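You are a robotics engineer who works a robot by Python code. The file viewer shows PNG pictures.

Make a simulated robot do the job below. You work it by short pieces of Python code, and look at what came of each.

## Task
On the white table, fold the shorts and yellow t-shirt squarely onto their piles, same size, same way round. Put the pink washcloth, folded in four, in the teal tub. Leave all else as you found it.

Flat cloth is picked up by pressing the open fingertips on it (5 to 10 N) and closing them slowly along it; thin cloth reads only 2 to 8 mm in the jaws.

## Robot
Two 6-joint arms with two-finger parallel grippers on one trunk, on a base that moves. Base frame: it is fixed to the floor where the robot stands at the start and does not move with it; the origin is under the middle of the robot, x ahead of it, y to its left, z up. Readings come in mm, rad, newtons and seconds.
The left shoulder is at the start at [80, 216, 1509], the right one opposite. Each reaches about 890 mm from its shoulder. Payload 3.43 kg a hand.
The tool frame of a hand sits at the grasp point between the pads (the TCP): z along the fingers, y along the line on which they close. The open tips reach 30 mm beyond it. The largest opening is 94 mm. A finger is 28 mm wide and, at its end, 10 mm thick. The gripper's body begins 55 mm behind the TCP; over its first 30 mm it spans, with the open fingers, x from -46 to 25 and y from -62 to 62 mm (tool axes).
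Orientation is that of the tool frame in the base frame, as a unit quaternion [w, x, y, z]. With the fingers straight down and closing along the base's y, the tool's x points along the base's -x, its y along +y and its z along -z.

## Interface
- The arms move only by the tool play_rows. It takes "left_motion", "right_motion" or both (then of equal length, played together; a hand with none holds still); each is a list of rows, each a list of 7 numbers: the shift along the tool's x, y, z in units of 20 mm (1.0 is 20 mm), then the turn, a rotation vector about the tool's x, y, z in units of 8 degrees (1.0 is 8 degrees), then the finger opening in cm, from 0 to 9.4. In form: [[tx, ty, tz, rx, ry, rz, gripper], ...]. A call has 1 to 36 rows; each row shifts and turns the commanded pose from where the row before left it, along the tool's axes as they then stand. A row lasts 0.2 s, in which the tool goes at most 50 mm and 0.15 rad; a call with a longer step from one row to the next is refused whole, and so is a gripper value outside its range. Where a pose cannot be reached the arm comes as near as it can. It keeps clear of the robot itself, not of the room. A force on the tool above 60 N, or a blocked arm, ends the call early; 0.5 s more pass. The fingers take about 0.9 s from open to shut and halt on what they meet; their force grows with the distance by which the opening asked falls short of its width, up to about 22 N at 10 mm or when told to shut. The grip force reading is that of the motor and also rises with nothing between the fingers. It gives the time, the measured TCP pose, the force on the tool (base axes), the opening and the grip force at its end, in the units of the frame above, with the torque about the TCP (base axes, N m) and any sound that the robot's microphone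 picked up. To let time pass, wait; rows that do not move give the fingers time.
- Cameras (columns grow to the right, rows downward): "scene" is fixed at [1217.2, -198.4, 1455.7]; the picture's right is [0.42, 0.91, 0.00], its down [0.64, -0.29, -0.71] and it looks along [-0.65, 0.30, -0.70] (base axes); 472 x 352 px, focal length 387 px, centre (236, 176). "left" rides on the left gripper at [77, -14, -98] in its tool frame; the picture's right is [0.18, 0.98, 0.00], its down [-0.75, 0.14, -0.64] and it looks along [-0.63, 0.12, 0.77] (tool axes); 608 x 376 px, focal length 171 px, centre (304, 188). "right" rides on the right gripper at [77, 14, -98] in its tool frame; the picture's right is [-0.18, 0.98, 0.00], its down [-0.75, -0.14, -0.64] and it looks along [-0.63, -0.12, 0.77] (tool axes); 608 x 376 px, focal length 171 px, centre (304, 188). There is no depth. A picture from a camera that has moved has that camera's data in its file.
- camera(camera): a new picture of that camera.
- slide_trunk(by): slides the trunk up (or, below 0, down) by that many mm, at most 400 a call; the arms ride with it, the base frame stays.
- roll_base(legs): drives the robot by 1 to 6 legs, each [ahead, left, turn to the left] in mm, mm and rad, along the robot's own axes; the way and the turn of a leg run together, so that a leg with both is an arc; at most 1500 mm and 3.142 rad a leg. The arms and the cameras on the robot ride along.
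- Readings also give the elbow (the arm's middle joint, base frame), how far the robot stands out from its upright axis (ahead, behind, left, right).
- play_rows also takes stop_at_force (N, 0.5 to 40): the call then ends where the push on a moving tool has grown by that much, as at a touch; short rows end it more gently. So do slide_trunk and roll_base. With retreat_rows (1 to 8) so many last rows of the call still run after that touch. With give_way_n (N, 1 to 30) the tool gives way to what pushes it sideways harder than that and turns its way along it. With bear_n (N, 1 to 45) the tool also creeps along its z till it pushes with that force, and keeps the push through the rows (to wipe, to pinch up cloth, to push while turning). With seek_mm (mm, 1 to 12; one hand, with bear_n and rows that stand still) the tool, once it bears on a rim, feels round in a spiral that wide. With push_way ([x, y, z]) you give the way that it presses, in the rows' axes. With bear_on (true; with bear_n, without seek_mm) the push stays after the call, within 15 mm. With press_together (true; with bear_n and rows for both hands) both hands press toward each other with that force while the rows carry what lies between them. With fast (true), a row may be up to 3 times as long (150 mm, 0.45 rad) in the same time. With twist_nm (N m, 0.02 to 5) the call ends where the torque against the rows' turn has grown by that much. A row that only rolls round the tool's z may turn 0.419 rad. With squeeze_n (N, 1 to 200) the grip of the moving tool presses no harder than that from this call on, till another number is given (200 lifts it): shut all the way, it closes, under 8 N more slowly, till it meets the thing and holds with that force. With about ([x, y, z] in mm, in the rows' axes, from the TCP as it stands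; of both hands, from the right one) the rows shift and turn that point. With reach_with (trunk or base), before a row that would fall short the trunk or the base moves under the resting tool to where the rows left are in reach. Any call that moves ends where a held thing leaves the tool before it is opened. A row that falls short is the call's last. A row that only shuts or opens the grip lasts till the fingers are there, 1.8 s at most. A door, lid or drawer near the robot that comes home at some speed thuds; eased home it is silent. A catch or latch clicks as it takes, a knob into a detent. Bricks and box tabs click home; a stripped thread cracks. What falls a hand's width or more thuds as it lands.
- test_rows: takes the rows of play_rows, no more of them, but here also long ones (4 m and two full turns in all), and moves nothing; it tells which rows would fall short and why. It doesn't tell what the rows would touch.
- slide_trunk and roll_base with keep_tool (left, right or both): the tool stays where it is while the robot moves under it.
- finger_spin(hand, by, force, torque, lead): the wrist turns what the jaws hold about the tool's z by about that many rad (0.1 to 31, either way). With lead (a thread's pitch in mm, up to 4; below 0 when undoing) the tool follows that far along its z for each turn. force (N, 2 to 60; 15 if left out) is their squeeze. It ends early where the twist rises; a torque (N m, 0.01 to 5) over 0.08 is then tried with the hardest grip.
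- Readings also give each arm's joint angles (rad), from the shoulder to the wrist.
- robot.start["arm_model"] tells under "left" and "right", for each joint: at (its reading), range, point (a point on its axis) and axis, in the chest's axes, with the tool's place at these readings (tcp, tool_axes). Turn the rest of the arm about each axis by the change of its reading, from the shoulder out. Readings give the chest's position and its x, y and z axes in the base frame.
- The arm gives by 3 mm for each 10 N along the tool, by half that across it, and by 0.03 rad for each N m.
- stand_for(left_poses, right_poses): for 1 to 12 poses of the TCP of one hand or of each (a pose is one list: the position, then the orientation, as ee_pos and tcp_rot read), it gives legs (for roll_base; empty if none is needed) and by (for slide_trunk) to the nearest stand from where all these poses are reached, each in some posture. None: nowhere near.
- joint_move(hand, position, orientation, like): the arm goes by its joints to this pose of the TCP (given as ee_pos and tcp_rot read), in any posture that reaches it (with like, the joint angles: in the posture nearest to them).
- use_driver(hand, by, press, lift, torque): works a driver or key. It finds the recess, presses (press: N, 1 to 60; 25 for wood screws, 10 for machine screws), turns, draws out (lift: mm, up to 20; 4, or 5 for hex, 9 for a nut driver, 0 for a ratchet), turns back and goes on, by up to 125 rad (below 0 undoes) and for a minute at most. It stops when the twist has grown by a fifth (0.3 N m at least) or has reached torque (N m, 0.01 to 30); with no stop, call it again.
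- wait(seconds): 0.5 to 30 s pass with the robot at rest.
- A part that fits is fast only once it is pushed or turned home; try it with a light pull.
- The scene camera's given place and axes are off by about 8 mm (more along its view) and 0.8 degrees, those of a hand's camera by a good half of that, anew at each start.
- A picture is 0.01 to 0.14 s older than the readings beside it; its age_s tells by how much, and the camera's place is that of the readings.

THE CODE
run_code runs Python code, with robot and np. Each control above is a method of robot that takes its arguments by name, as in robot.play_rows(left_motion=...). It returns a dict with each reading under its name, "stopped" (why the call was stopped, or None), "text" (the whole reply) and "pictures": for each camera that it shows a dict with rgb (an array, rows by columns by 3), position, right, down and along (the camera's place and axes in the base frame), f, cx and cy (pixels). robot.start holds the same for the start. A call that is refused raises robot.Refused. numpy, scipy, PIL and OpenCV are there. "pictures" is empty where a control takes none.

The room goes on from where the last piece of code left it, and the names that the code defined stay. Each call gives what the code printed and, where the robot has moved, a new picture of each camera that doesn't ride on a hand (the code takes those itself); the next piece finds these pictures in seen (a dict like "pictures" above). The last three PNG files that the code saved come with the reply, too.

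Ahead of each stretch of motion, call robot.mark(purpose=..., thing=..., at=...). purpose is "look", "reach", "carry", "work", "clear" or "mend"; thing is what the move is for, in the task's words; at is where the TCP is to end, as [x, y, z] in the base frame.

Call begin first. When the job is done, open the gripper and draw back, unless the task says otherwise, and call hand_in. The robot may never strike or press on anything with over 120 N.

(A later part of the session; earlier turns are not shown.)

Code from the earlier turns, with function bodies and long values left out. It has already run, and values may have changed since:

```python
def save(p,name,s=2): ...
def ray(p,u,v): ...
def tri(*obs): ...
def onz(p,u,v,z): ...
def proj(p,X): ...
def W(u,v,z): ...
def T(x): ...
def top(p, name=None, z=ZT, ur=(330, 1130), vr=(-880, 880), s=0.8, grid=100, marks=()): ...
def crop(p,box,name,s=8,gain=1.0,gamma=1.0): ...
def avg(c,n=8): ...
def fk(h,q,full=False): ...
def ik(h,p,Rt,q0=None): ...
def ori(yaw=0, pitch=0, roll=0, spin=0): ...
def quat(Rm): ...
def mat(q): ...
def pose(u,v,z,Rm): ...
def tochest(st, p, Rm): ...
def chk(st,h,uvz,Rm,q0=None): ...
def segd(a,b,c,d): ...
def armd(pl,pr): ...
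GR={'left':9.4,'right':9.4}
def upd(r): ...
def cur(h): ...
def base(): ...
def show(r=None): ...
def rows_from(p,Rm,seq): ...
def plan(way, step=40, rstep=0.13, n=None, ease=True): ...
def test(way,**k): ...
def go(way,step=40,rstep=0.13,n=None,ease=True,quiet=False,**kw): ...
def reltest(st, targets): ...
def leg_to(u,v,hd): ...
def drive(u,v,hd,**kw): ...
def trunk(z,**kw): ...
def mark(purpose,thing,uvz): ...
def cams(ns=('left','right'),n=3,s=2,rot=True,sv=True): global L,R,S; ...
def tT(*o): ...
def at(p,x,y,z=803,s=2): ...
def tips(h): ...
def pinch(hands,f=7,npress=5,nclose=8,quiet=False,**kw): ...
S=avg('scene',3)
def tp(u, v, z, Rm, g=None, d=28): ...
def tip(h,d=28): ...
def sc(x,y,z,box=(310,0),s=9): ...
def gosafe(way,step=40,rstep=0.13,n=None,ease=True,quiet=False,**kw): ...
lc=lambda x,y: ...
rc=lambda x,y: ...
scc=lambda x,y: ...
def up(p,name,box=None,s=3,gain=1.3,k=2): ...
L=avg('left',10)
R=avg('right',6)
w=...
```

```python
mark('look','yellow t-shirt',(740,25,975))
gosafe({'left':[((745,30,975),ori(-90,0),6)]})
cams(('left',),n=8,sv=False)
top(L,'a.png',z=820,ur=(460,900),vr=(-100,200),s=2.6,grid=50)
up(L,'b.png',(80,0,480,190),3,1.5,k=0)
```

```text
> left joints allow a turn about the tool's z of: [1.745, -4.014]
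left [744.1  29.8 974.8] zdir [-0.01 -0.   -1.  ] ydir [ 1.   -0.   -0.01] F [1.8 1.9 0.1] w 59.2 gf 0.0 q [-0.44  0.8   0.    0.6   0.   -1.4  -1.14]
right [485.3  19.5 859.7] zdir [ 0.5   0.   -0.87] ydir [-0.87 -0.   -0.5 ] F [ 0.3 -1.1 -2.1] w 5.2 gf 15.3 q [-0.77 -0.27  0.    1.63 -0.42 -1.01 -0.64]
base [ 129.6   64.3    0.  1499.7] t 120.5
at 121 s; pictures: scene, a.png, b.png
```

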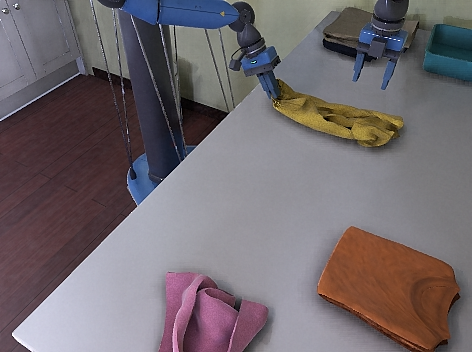

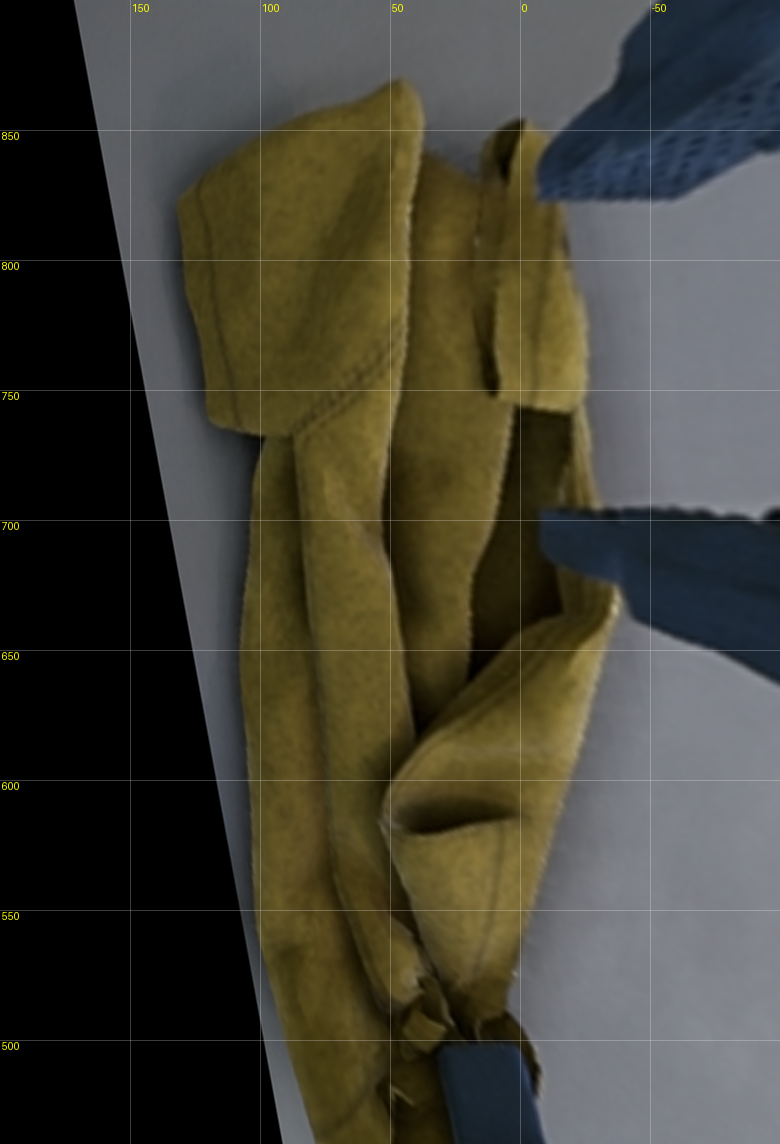

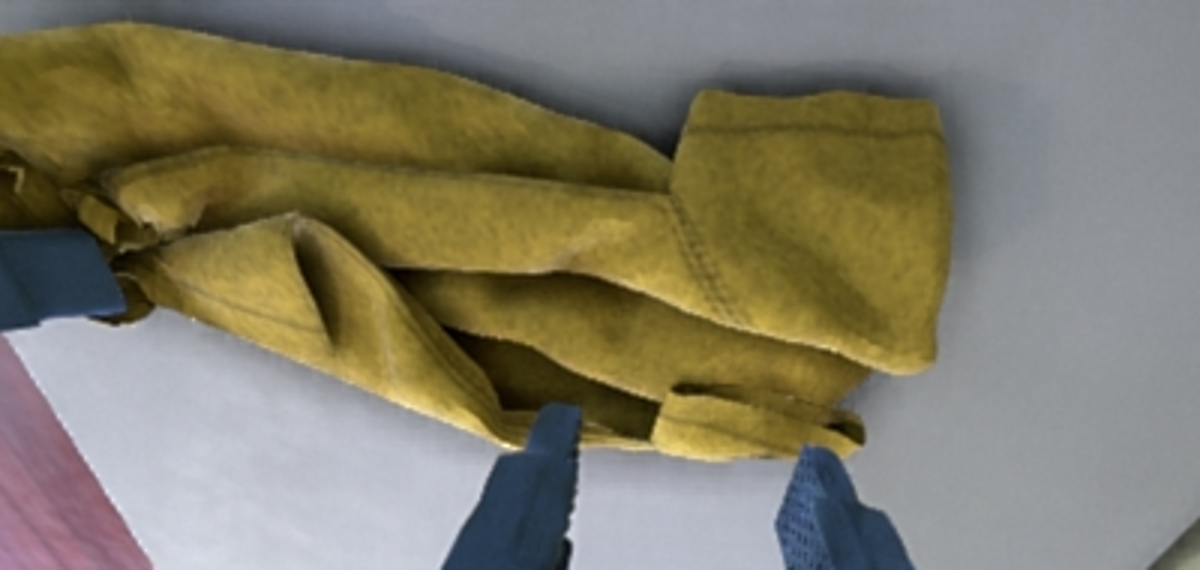

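```python
print('L cuff top',tT((L,393,33),(S,402.5,116.9)))
print('L shoulder',tT((L,390,122),(S,398,129)))
print('R cuff top',tT((L,367,146.7),(S,394.4,131.9)))
print('R cuff bottom',tT((L,303,130.7),(S,355.6,123)))
print('R hem corner',tT((L,80+330/3,345/3),(R,150+248/3,385/3)))
for st in [(220,50,0,1340),(200,50,0,1340)]:
    print(reltest(st,{'left':[((800,115,835),ori(0,0))],'right':[((810,-10,850),ori(0,0))]}))
    print(reltest(st,{'left':[((800,115,835),ori(-90,0))],'right':[((820,-10,850),ori(90,0))]}))
```

```text
L cuff top (array([832.5, 135.6, 810.1]), [4.8, 4.8])
L shoulder (array([848.6,  46.3, 836.8]), [9.8, 9.8])
R cuff top (array([837.7,  11.4, 844.3]), [2.3, 2.3])
R cuff bottom (array([740.9,  13.1, 833.8]), [5.0, 5.0])
R hem corner (array([587.7,   0. , 823.1]), [3.0, 3.0])
every row is in reach
every row is in reach
every row is in reach
every row is in reach
at 121 s; pictures: scene
```

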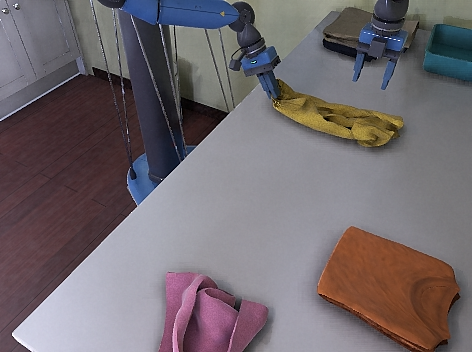

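```python
mark('clear','yellow t-shirt',(520,-20,950))
gosafe({'right':[tp(497,20,825,ori(0,30,0,90),0),tp(495,20,826,ori(0,30,0,90),3.5)]},n=4,ease=False,quiet=True)
gosafe({'right':[tp(480,10,870,ori(0,22,0,80),4),((520,-10,950),ori(0,0,0,20),5)]},step=30)
cams(('scene','left','right'),n=6,sv=False)
top(R,'a.png',z=818,ur=(420,720),vr=(-80,200),s=3.5,grid=50)
top(L,'b.png',z=818,ur=(420,720),vr=(-80,200),s=3.5,grid=50)
crop(S,(255,65,415,160),'c.png',8,1.3)
```

```text
> right joints allow a turn about the tool's z of: [2.793, -2.967]
left [744.4  30.1 975.2] zdir [-0. -0. -1.] ydir [ 1. -0. -0.] F [1.8 1.  0. ] w 59.2 gf 0.0 q [-0.44  0.8   0.    0.6   0.   -1.4  -1.14]
right [520.5 -10.1 949.8] zdir [-0.01  0.01 -1.  ] ydir [-0.34  0.94  0.01] F [ 0.2  1.1 -1.2] w 49.6 gf 0.0 q [-0.42 -0.04  0.    1.78  0.01 -1.75  0.08]
base [ 129.6   64.4    0.  1499.7] t 125.0
at 125 s; pictures: scene, a.png, b.png, c.png
```

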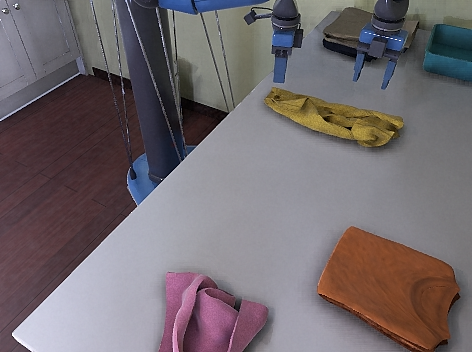

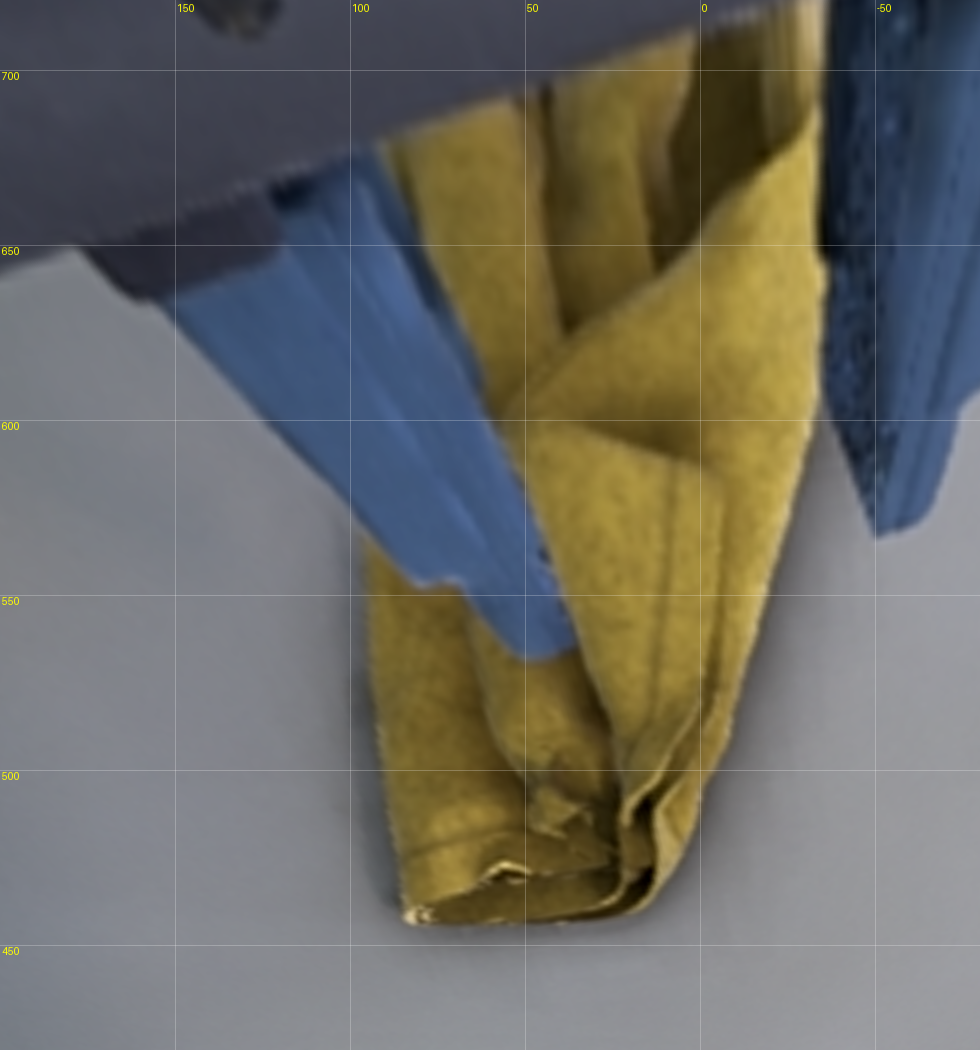

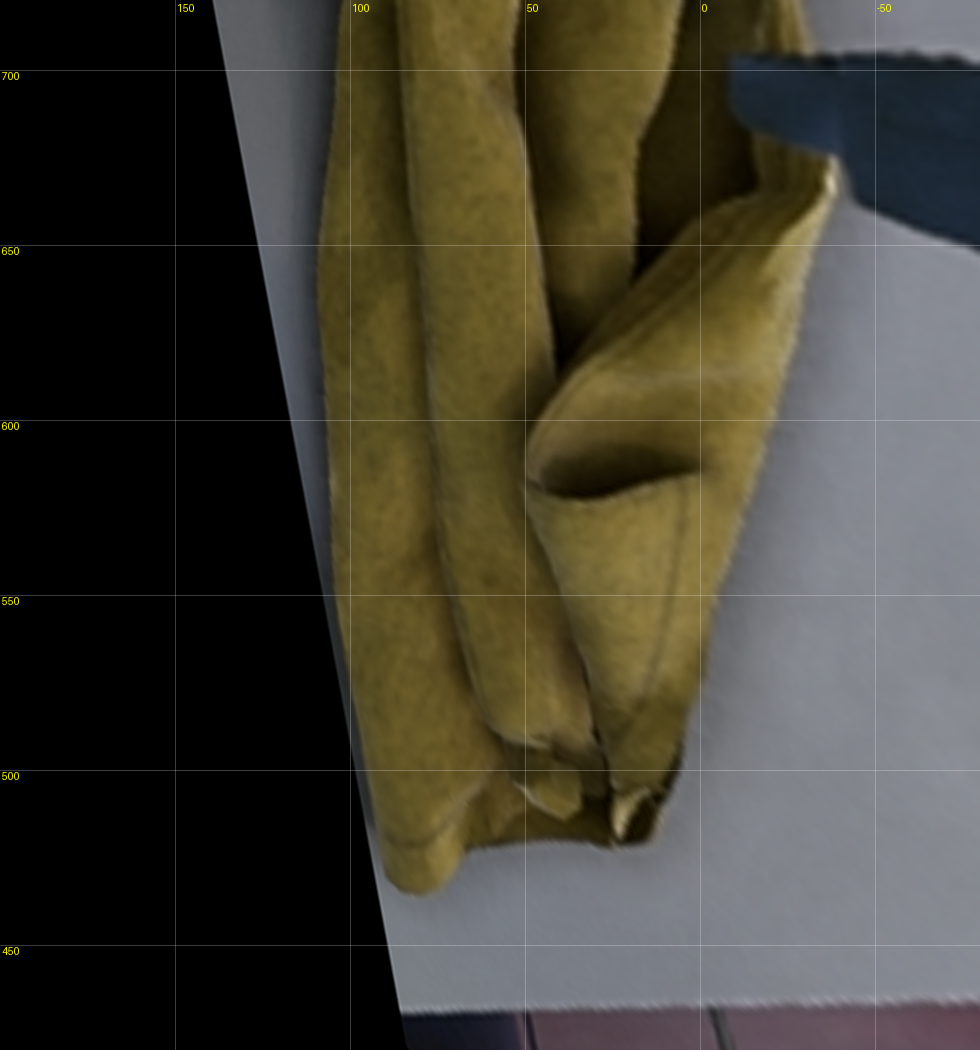

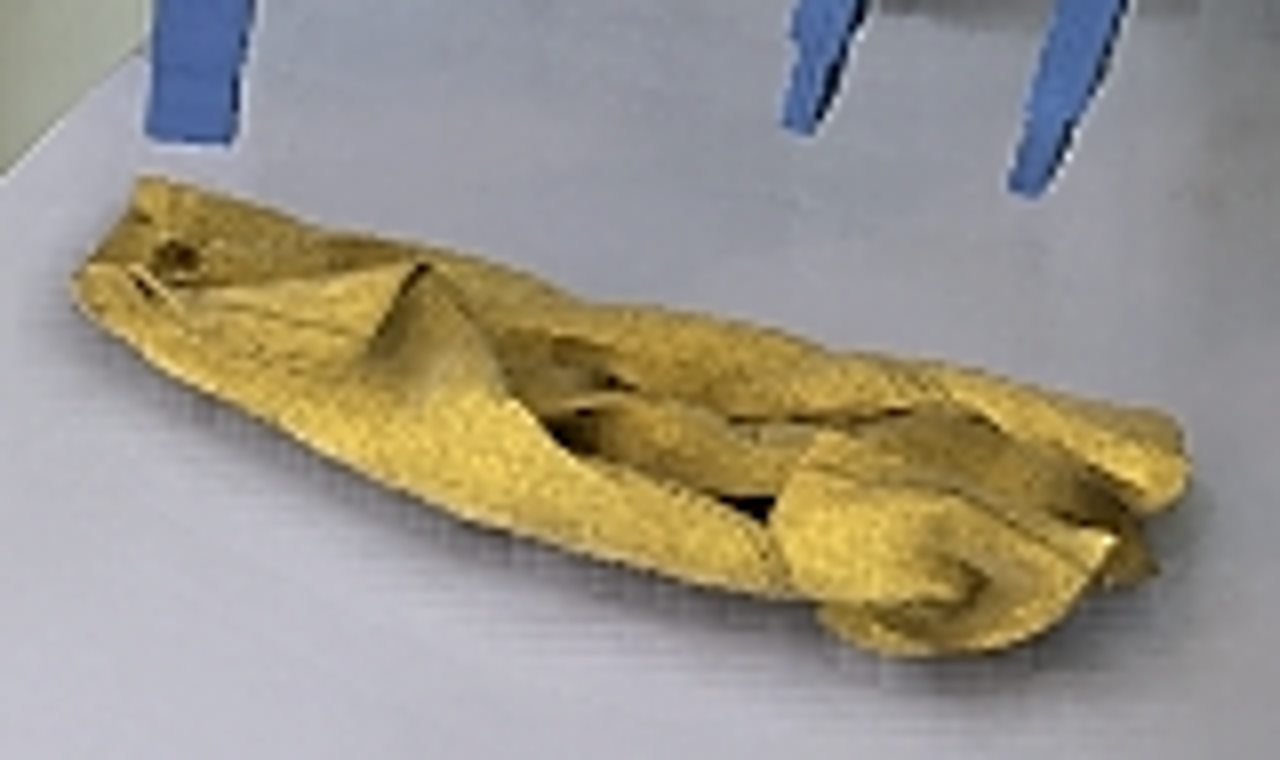

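```python
mark('reach','yellow t-shirt',(812,5,890))
drive(215,55,0)
gosafe({'left':[((805,215,1040),ori(0,0),3.6)],'right':[((808,3,1030),ori(0,3),5.0)]})
trunk(1365)
cams(('scene','left','right'),n=4,sv=False)
up(R,'a.png',(150,0,460,220),4,1.3,k=0)
top(R,'b.png',z=838,ur=(700,900),vr=(-80,180),s=3.5,grid=20,marks=tips('right'));
```

```text
left [824.5  20.7 976.5] zdir [-0. -0. -1.] ydir [ 1. -0. -0.] F [-0.1 -0.2 -0.4] w 59.2 gf 0.1 q [-0.44  0.8   0.    0.6   0.   -1.4  -1.14]
right [600.6 -19.6 950.6] zdir [ 0.    0.01 -1.  ] ydir [-0.34  0.94  0.01] F [-0.9  1.9 -0.9] w 49.6 gf 0.1 q [-0.42 -0.04  0.    1.79  0.   -1.74  0.08]
base [ 208.7   55.1    0.  1499.8] t 126.6
  > left joints allow a turn about the tool's z of: [2.967, -2.793]
  > right joints allow a turn about the tool's z of: [2.618, -3.316]
left [ 806.3  214.9 1039.1] zdir [-0. -0. -1.] ydir [-0.  1. -0.] F [ 0.6 -1.5  1.1] w 35.6 gf 0.1 q [-0.11  0.48  0.    1.35  0.   -1.84  0.11]
right [ 810.5    3.3 1028.8] zdir [ 0.05  0.   -1.  ] ydir [-0.  1.  0.] F [-0.2  0.2 -0.4] w 49.6 gf 0.1 q [-0.31  0.53  0.    1.24 -0.01 -1.73  0.3 ]
base [ 212.    55.2    0.  1499.7] t 130.7
left [806.8 214.2 905. ] zdir [-0. -0. -1.] ydir [-0.  1. -0.] F [1.3 0.5 0.8] w 35.6 gf 0.1 q [-0.11  0.49  0.    1.35  0.   -1.84  0.11]
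right [811.    2.8 894.3] zdir [ 0.05  0.   -1.  ] ydir [-0.  1.  0.] F [-0.5  0.3 -0.1] w 49.6 gf 0.0 q [-0.31  0.53  0.    1.24 -0.01 -1.73  0.3 ]
base [ 211.7   55.3    0.  1364.9] t 132.9
at 133 s; pictures: scene, a.png, b.png
```

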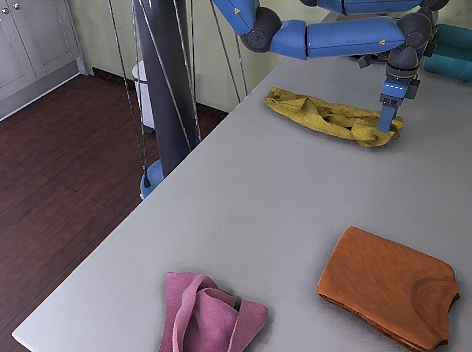

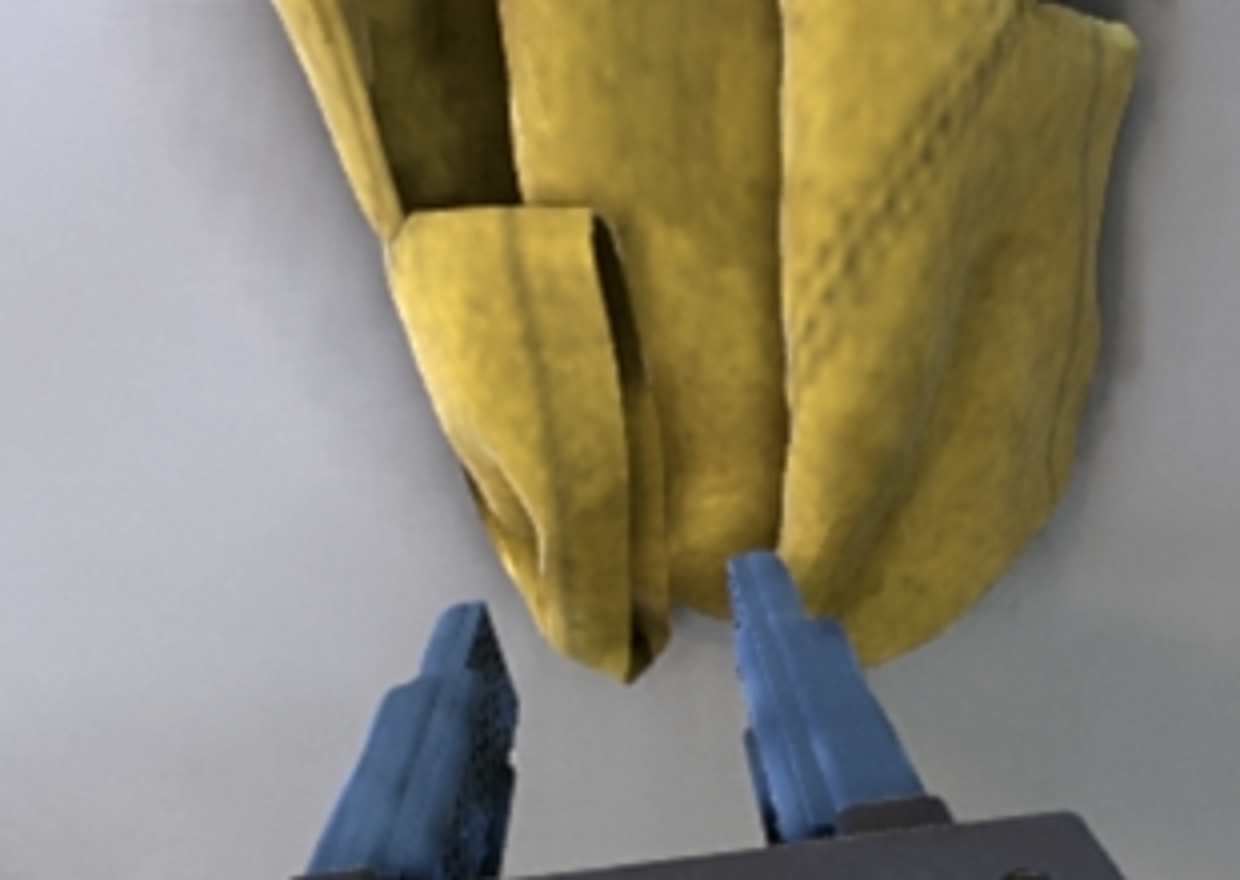

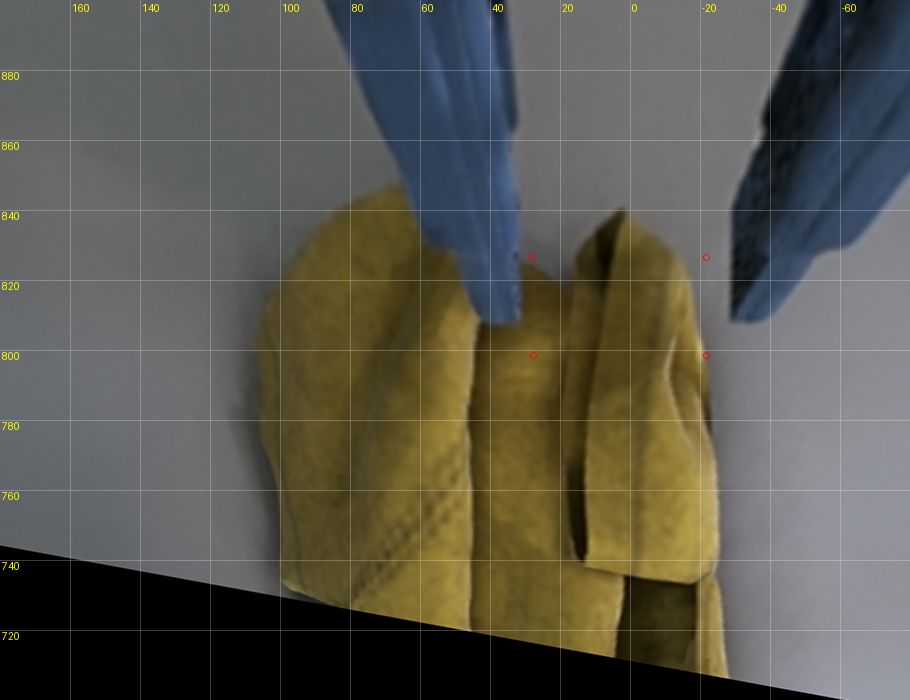

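```python
def shut(hands,n=5):
    r=upd(robot.play_rows(**{h+'_motion':[[0,0,0,0,0,0,float(a)] for a in np.linspace(GR[h],0,n+1)[1:]]+[[0]*7]*2 for h in hands}))
    for h in hands: GR[h]=0
    show(r)
gosafe({'right':[((810,0,856),None,5.0)]},step=20,quiet=True)
shut(['right'])
mark('work','yellow t-shirt',(805,-130,860))
gosafe({'right':[((808,-40,885),ori(0,3,10),0),((800,-135,860),ori(0,3,25),0)],'left':[((806,200,900),None,None),((805,150,895),None,None)]},step=22)
cams(('scene','left','right'),n=4,sv=False)
top(L,'a.png',z=812,ur=(680,920),vr=(-160,220),s=3,grid=20,marks=tips('left'))
top(R,'b.png',z=812,ur=(680,920),vr=(-200,180),s=3,grid=20)
crop(S,(255,65,440,190),'c.png',7,1.3)
```

```text
> right joints allow a turn about the tool's z of: [2.618, -3.316]
left [806.2 214.7 904.5] zdir [-0. -0. -1.] ydir [-0.  1. -0.] F [1.4 0.5 0.8] w 35.6 gf 0.1 q [-0.11  0.48  0.    1.35  0.   -1.84  0.11]
right [ 8.095e+02 -4.000e-01  8.561e+02] zdir [ 0.05  0.   -1.  ] ydir [-0.  1.  0.] F [-0.7  1.8 -1.4] w 6.4 gf 14.7 q [-0.3   0.52  0.    1.14 -0.01 -1.62  0.3 ]
base [ 212.    55.3    0.  1364.9] t 137.1
  > left joints allow a turn about the tool's z of: [3.142, -2.618]
  > right joints allow a turn about the tool's z of: [2.967, -2.793]
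left [805.  149.2 895.2] zdir [-0. -0. -1.] ydir [-0.  1. -0.] F [ 0.7  1.5 -0.3] w 35.6 gf 0.0 q [-0.23  0.51  0.    1.28  0.   -1.79  0.23]
right [ 799.5 -134.9  859.9] zdir [ 0.05  0.42 -0.91] ydir [-0.02  0.91  0.42] F [1.2 2.2 0.5] w 6.4 gf 14.1 q [ 0.12  0.42  0.    1.26  0.44 -1.67 -0.08]
base [ 211.9   55.     0.  1364.9] t 139.3
at 140 s; pictures: scene, a.png, b.png, c.png
```

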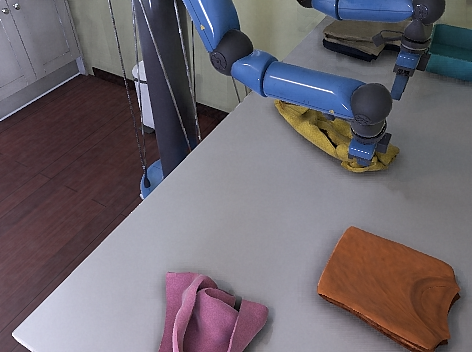

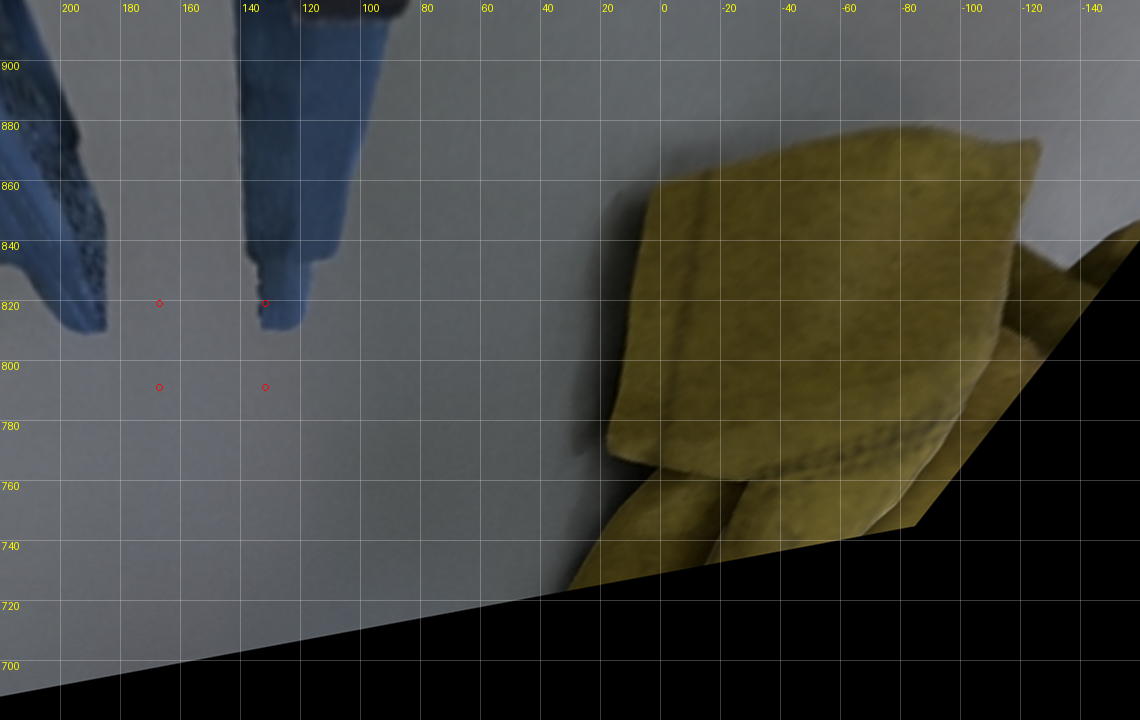

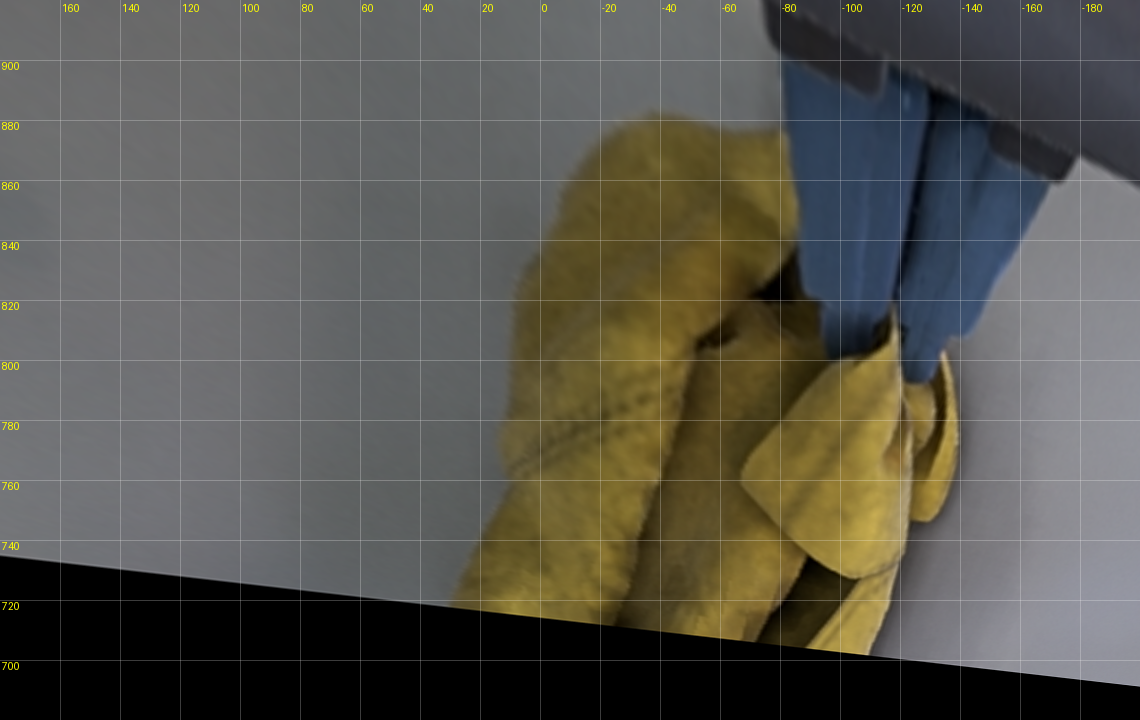

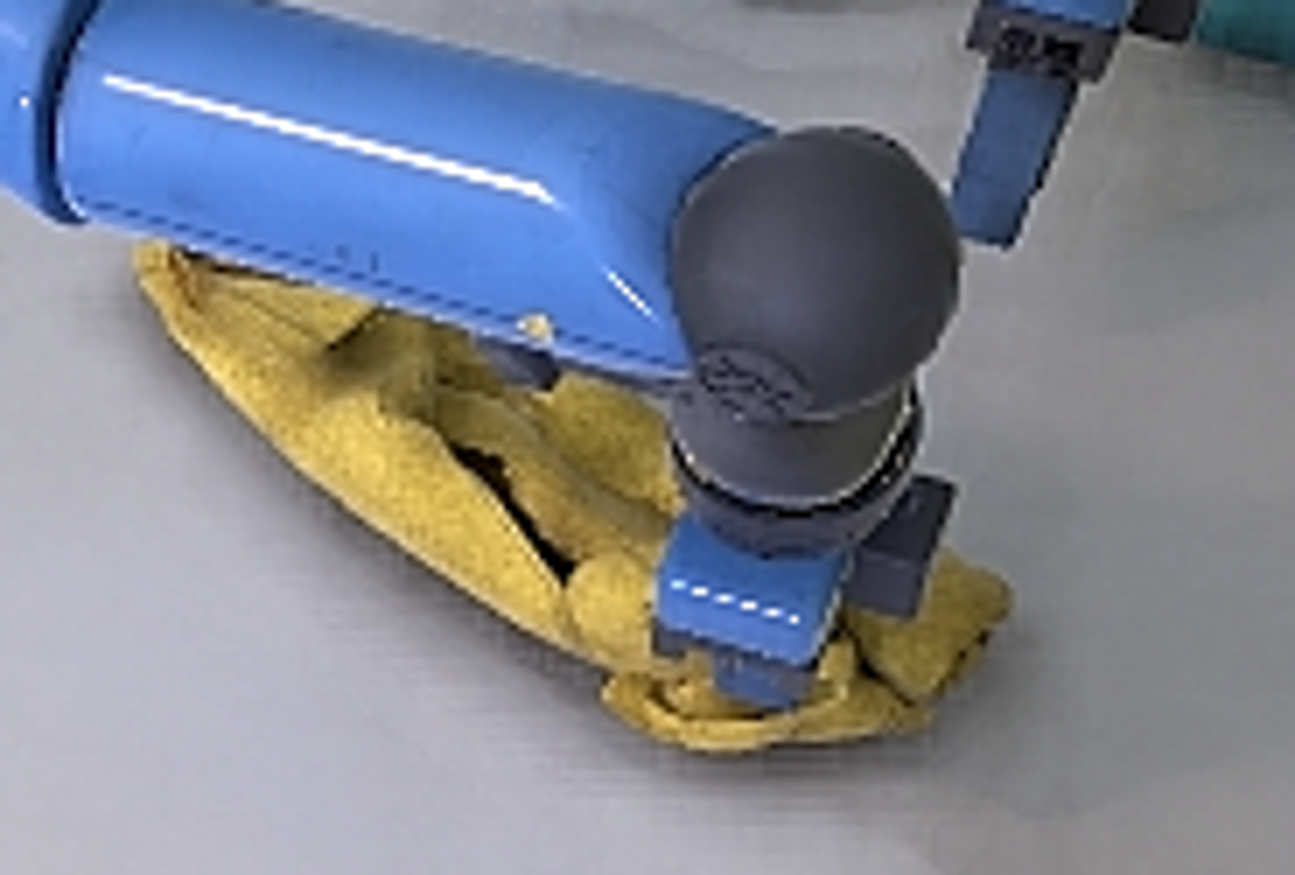

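```python
print(tT((L,*proj(L,W(859,3,812))),(S,255+1008/7,65+590/7)))
mark('reach','yellow t-shirt',(830,3,833))
gosafe({'left':[((822,50,890),None,4.6),((830,5,870),None,4.6),((830,4,838),None,4.6)]},step=28,quiet=True)
pinch(['left'],f=6,npress=3,nclose=7)
cams(('left','right'),n=2)
```

```text
(array([862.1,  -1.4, 806. ]), [1.1, 1.1])
  > left hand out of reach, approached as far as the arm can: row 11 (row 11: the arm is stretched; short by 0.0 mm and 0.0 rad)
  > left joints allow a turn about the tool's z of: [3.316, -2.443]
left [830.    4.2 833.8] zdir [ 0.   -0.01 -1.  ] ydir [-0.    1.   -0.01] F [1.2 0.7 5.3] w 2.4 gf 17.7 q [-0.46  0.92  0.    0.33  0.   -1.25  0.46]
right [ 799.3 -134.5  860.4] zdir [ 0.05  0.42 -0.91] ydir [-0.02  0.91  0.42] F [1.7 1.6 0.4] w 6.4 gf 14.3 q [ 0.12  0.42  0.    1.26  0.44 -1.67 -0.08]
base [ 211.4   55.1    0.  1364.9] t 145.1
at 145 s; pictures: scene, left.png, right.png
```

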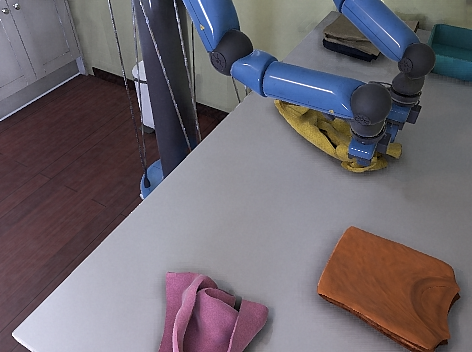

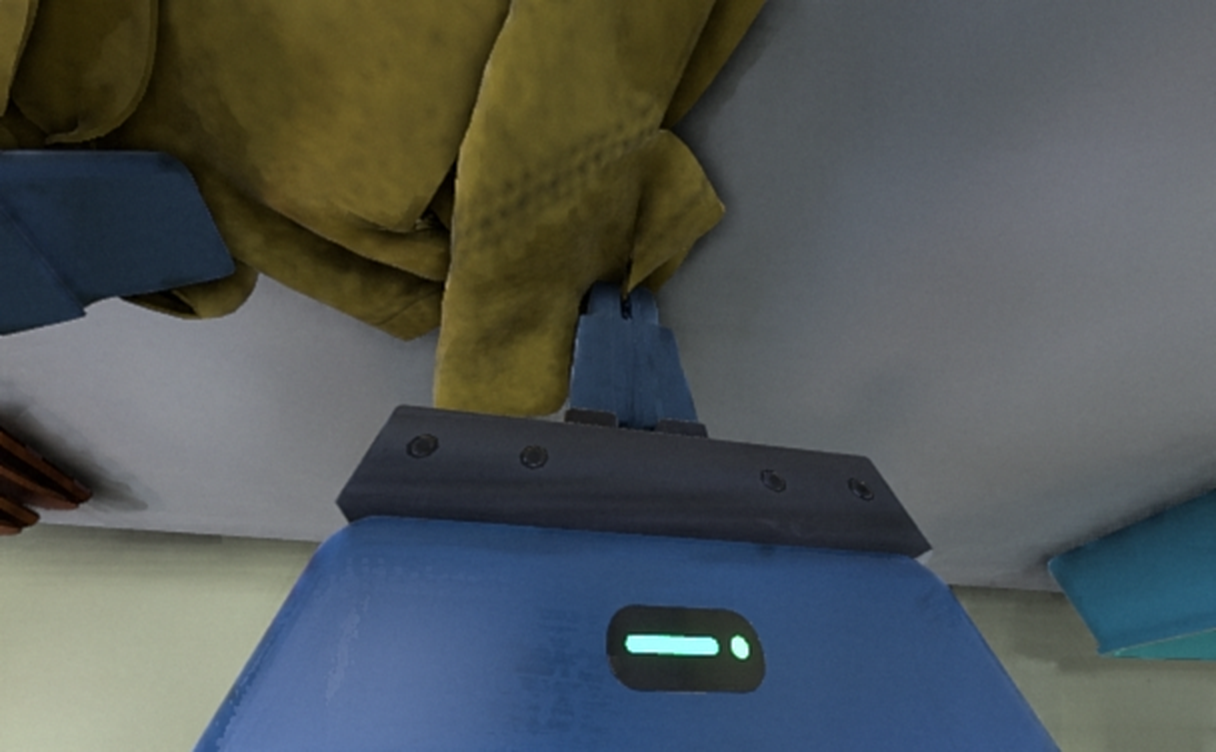

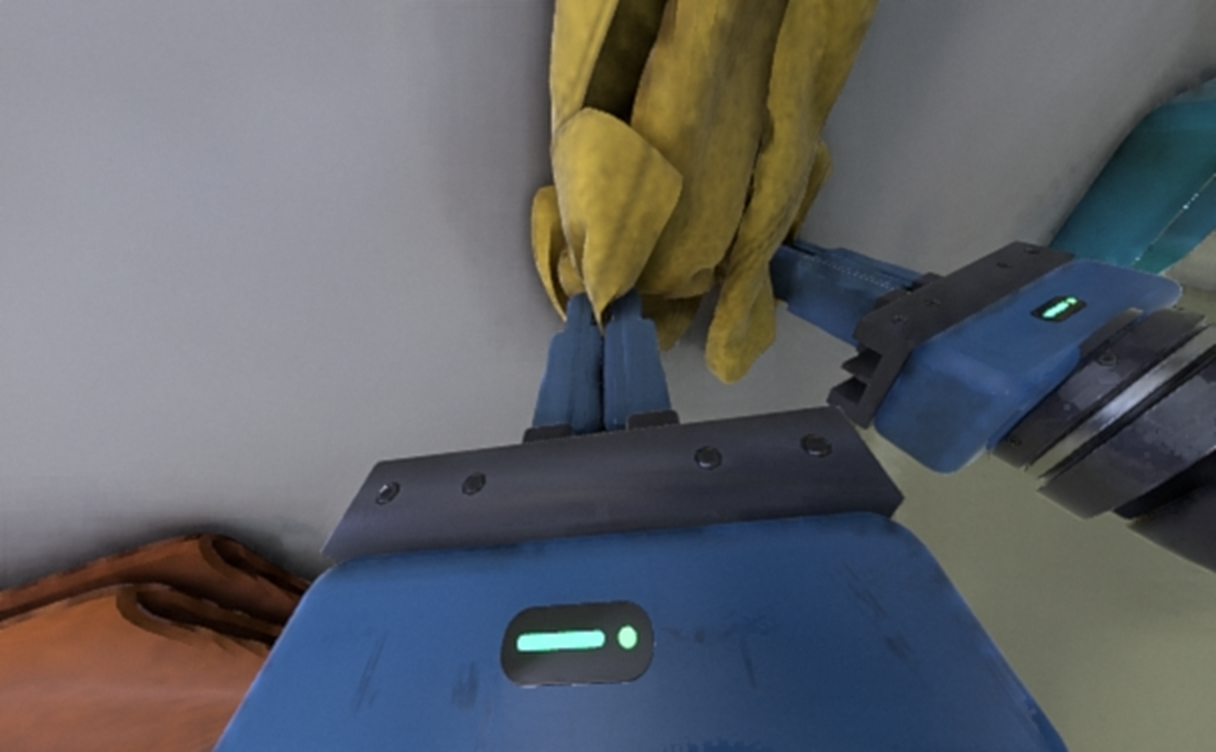

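```python
mark('work','yellow t-shirt',(810,215,920))
gosafe({'left':[((825,60,890),ori(0,5,-8),0),((810,225,925),ori(0,8,-25),0)],'right':[((802,-135,895),None,0),((805,-130,925),ori(0,8,25),0)]},step=25)
cams(('scene','left','right'),n=3)
crop(S,(240,40,460,200),'scene.png',6,1.3)
```

```text
> left joints allow a turn about the tool's z of: [2.967, -2.967]
  > right joints allow a turn about the tool's z of: [2.967, -2.967]
left [810.8 225.3 924.5] zdir [ 0.12 -0.41 -0.9 ] ydir [ 0.05  0.91 -0.41] F [ 1.5  1.2 -0.5] w 2.4 gf 17.1 q [ 0.08  0.42  0.    1.46  0.44 -1.76  0.  ]
right [ 805.7 -130.   924.2] zdir [ 0.13  0.42 -0.9 ] ydir [-0.06  0.91  0.42] F [ 2.3  2.9 -0.3] w 6.4 gf 13.2 q [ 0.12  0.41  0.    1.47  0.46 -1.77 -0.03]
base [ 212.    55.4    0.  1364.9] t 147.9
at 149 s; pictures: scene, left.png, right.png, scene.png
```

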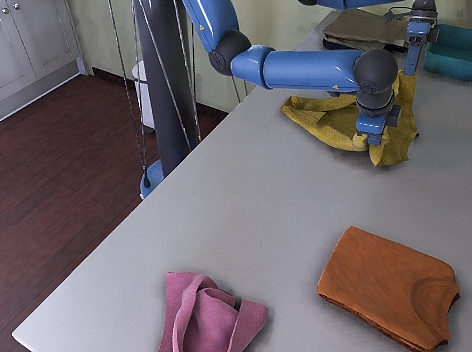

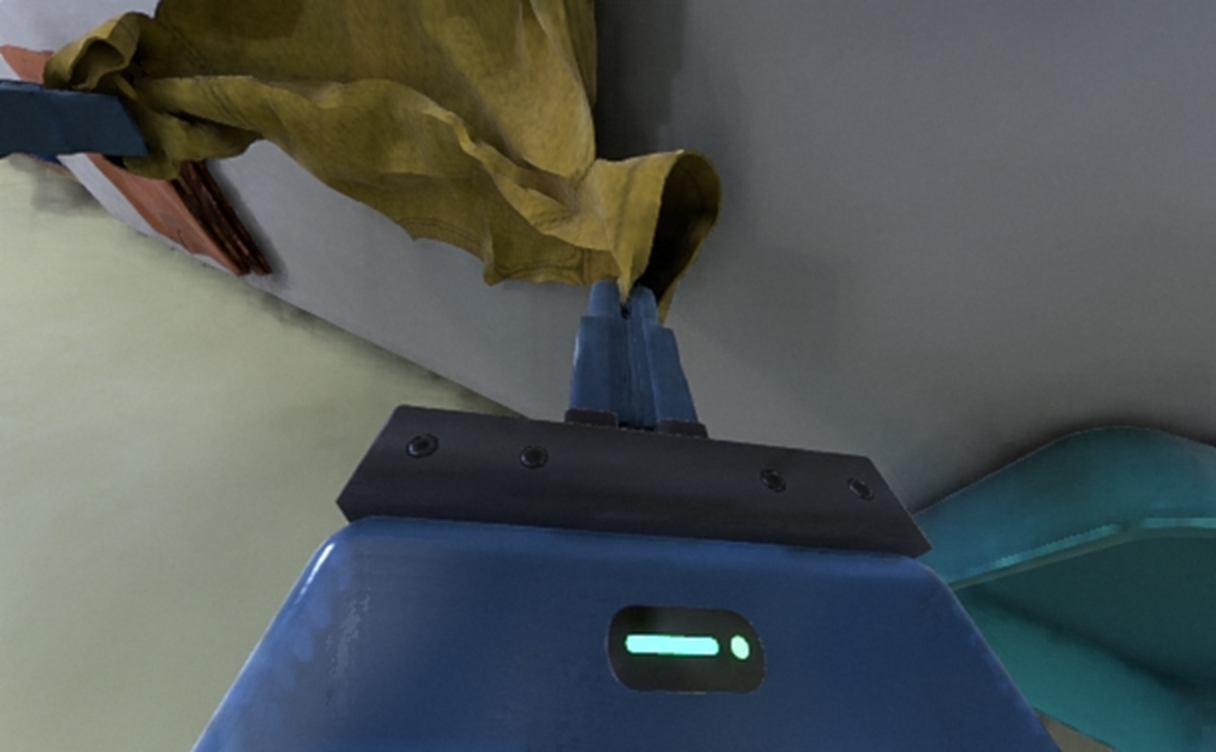

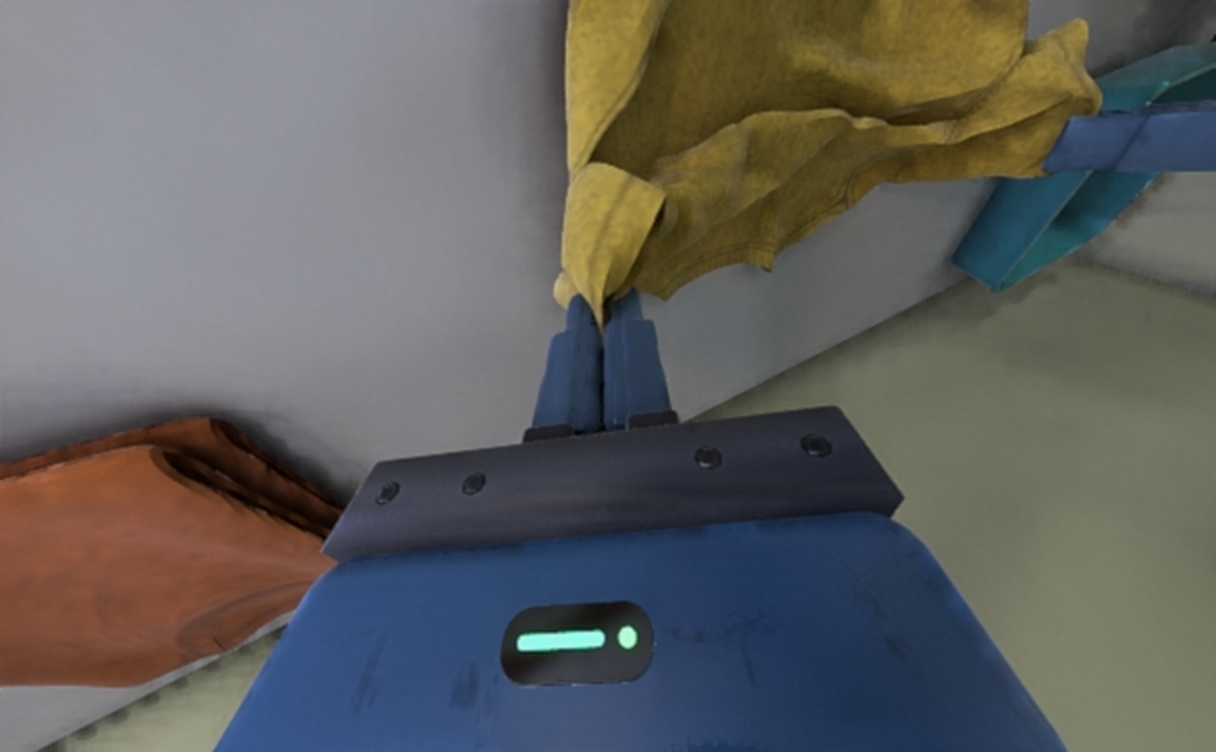

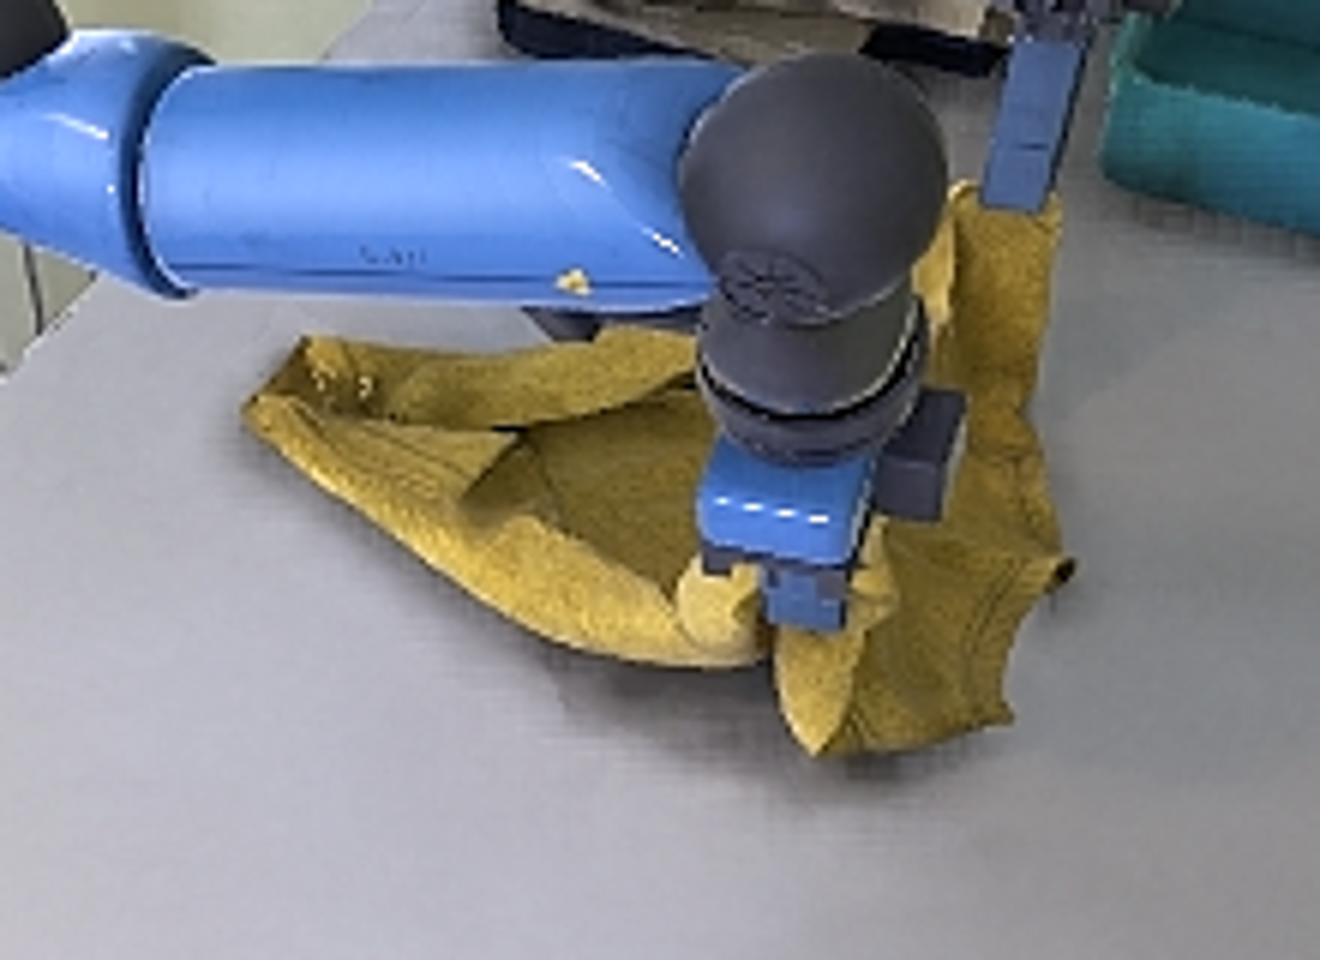

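```python
mark('work','yellow t-shirt',(760,235,840))
gosafe({'left':[tp(785,222,850,ori(0,5,-28)),tp(755,228,818,ori(0,0,-30))],'right':[tp(780,-125,850,ori(0,5,28)),tp(750,-132,818,ori(0,0,30))]},step=20,quiet=True)
mark('clear','yellow t-shirt',(780,200,960))
gosafe({'left':[tp(755,230,822,ori(0,0,-30),2.6),tp(755,232,826,ori(0,0,-30),3.4)],'right':[tp(750,-134,822,ori(0,0,30),2.6),tp(750,-136,826,ori(0,0,30),3.4)]},n=4,ease=False,quiet=True)
gosafe({'left':[tp(757,255,865,ori(-10,0,-20),4),((790,170,950),ori(-60,0,0),4.4)],'right':[tp(752,-160,865,ori(10,0,20),4),((790,-80,950),ori(60,0,0),4.4)]},step=30)
cams(('scene','left','right'),n=4,sv=False)
top(L,'a.png',z=810,ur=(500,950),vr=(-220,320),s=2,grid=50)
top(R,'b.png',z=810,ur=(500,950),vr=(-220,320),s=2,grid=50)
crop(S,(240,40,460,200),'c.png',6,1.3)
```

```text
Traceback (most recent call last):
  File "code58", line 6, in <module>
    gosafe({'left':[tp(757,255,865,ori(-10,0,-20),4),((790,170,950),ori(-60,0,0),4.4)],'right':[tp(752,-160,865,ori(10,0,20),4),((790,-80,950),ori(60,0,0),4.4)]},step=30)
    ~~~~~~^^^^^^^^^^^^^^^^^^^^^^^^^^^^^^^^^^^^^^^^^^^^^^^^^^^^^^^^^^^^^^^^^^^^^^^^^^^^^^^^^^^^^^^^^^^^^^^^^^^^^^^^^^^^^^^^^^^^^^^^^^^^^^^^^^^^^^^^^^^^^^^^^^^^^^^^^^^^^^^^
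  File "code36", line 8, in gosafe
    if 'every row is in reach' not in t: raise RuntimeError('NOT PLAYED: '+t)
                                         ^^^^^^^^^^^^^^^^^^^^^^^^^^^^^^^^^^^^
RuntimeError: NOT PLAYED: left hand would fall short: row 8 (row 8: joint 5 at its end (1 is at the shoulder); short by 8.0 mm and 0.052 rad; another posture of the arm reaches the last pose; with reach_with the robot looks for a place from which the rows are in reach)
right hand would fall short: row 7 (row 7: joint 5 at its end (1 is at the shoulder); short by 7.0 mm and 0.052 rad; another posture of the arm reaches the last pose; with reach_with the robot looks for a place from which the rows are in reach)
at 153 s; pictures: scene
```

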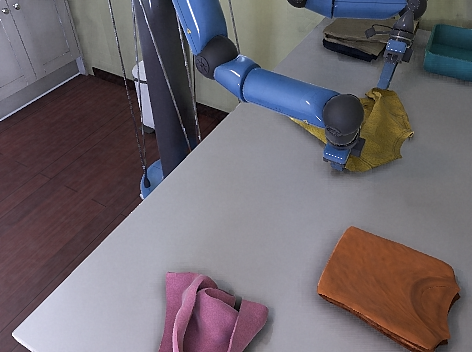

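```python
mark('reach','yellow t-shirt',(800,170,915))
gosafe({'left':[tp(757,255,858,ori(-10,4,-20),4),((800,180,915),ori(0,4,0,-75),4.4)],'right':[tp(752,-160,858,ori(10,4,20),4),((795,-90,915),ori(0,4,0,75),4.4)]},step=30)
cams(('scene','left','right'),n=4,sv=False)
top(L,'a.png',z=810,ur=(500,950),vr=(-220,320),s=2,grid=50)
top(R,'b.png',z=810,ur=(500,950),vr=(-220,320),s=2,grid=50)
top(S,'c.png',z=810,ur=(450,950),vr=(-220,320),s=2,grid=50);
```

```text
> left joints allow a turn about the tool's z of: [1.745, -4.014]
  > right joints allow a turn about the tool's z of: [4.189, -1.745]
left [799.9 179.  914. ] zdir [ 0.06  0.   -1.  ] ydir [0.96 0.26 0.06] F [-0.2  1.8  0.4] w 43.2 gf 0.1 q [-0.18  0.45  0.    1.44 -0.01 -1.83 -1.13]
right [794.6 -90.1 914.9] zdir [ 0.07 -0.   -1.  ] ydir [-0.96  0.26 -0.07] F [ 0.  -0.1 -1. ] w 43.2 gf 0.0 q [-0.14  0.42  0.    1.49 -0.01 -1.84 -1.17]
base [ 212.    55.2    0.  1364.9] t 156.3
at 156 s; pictures: scene, a.png, b.png, c.png
```

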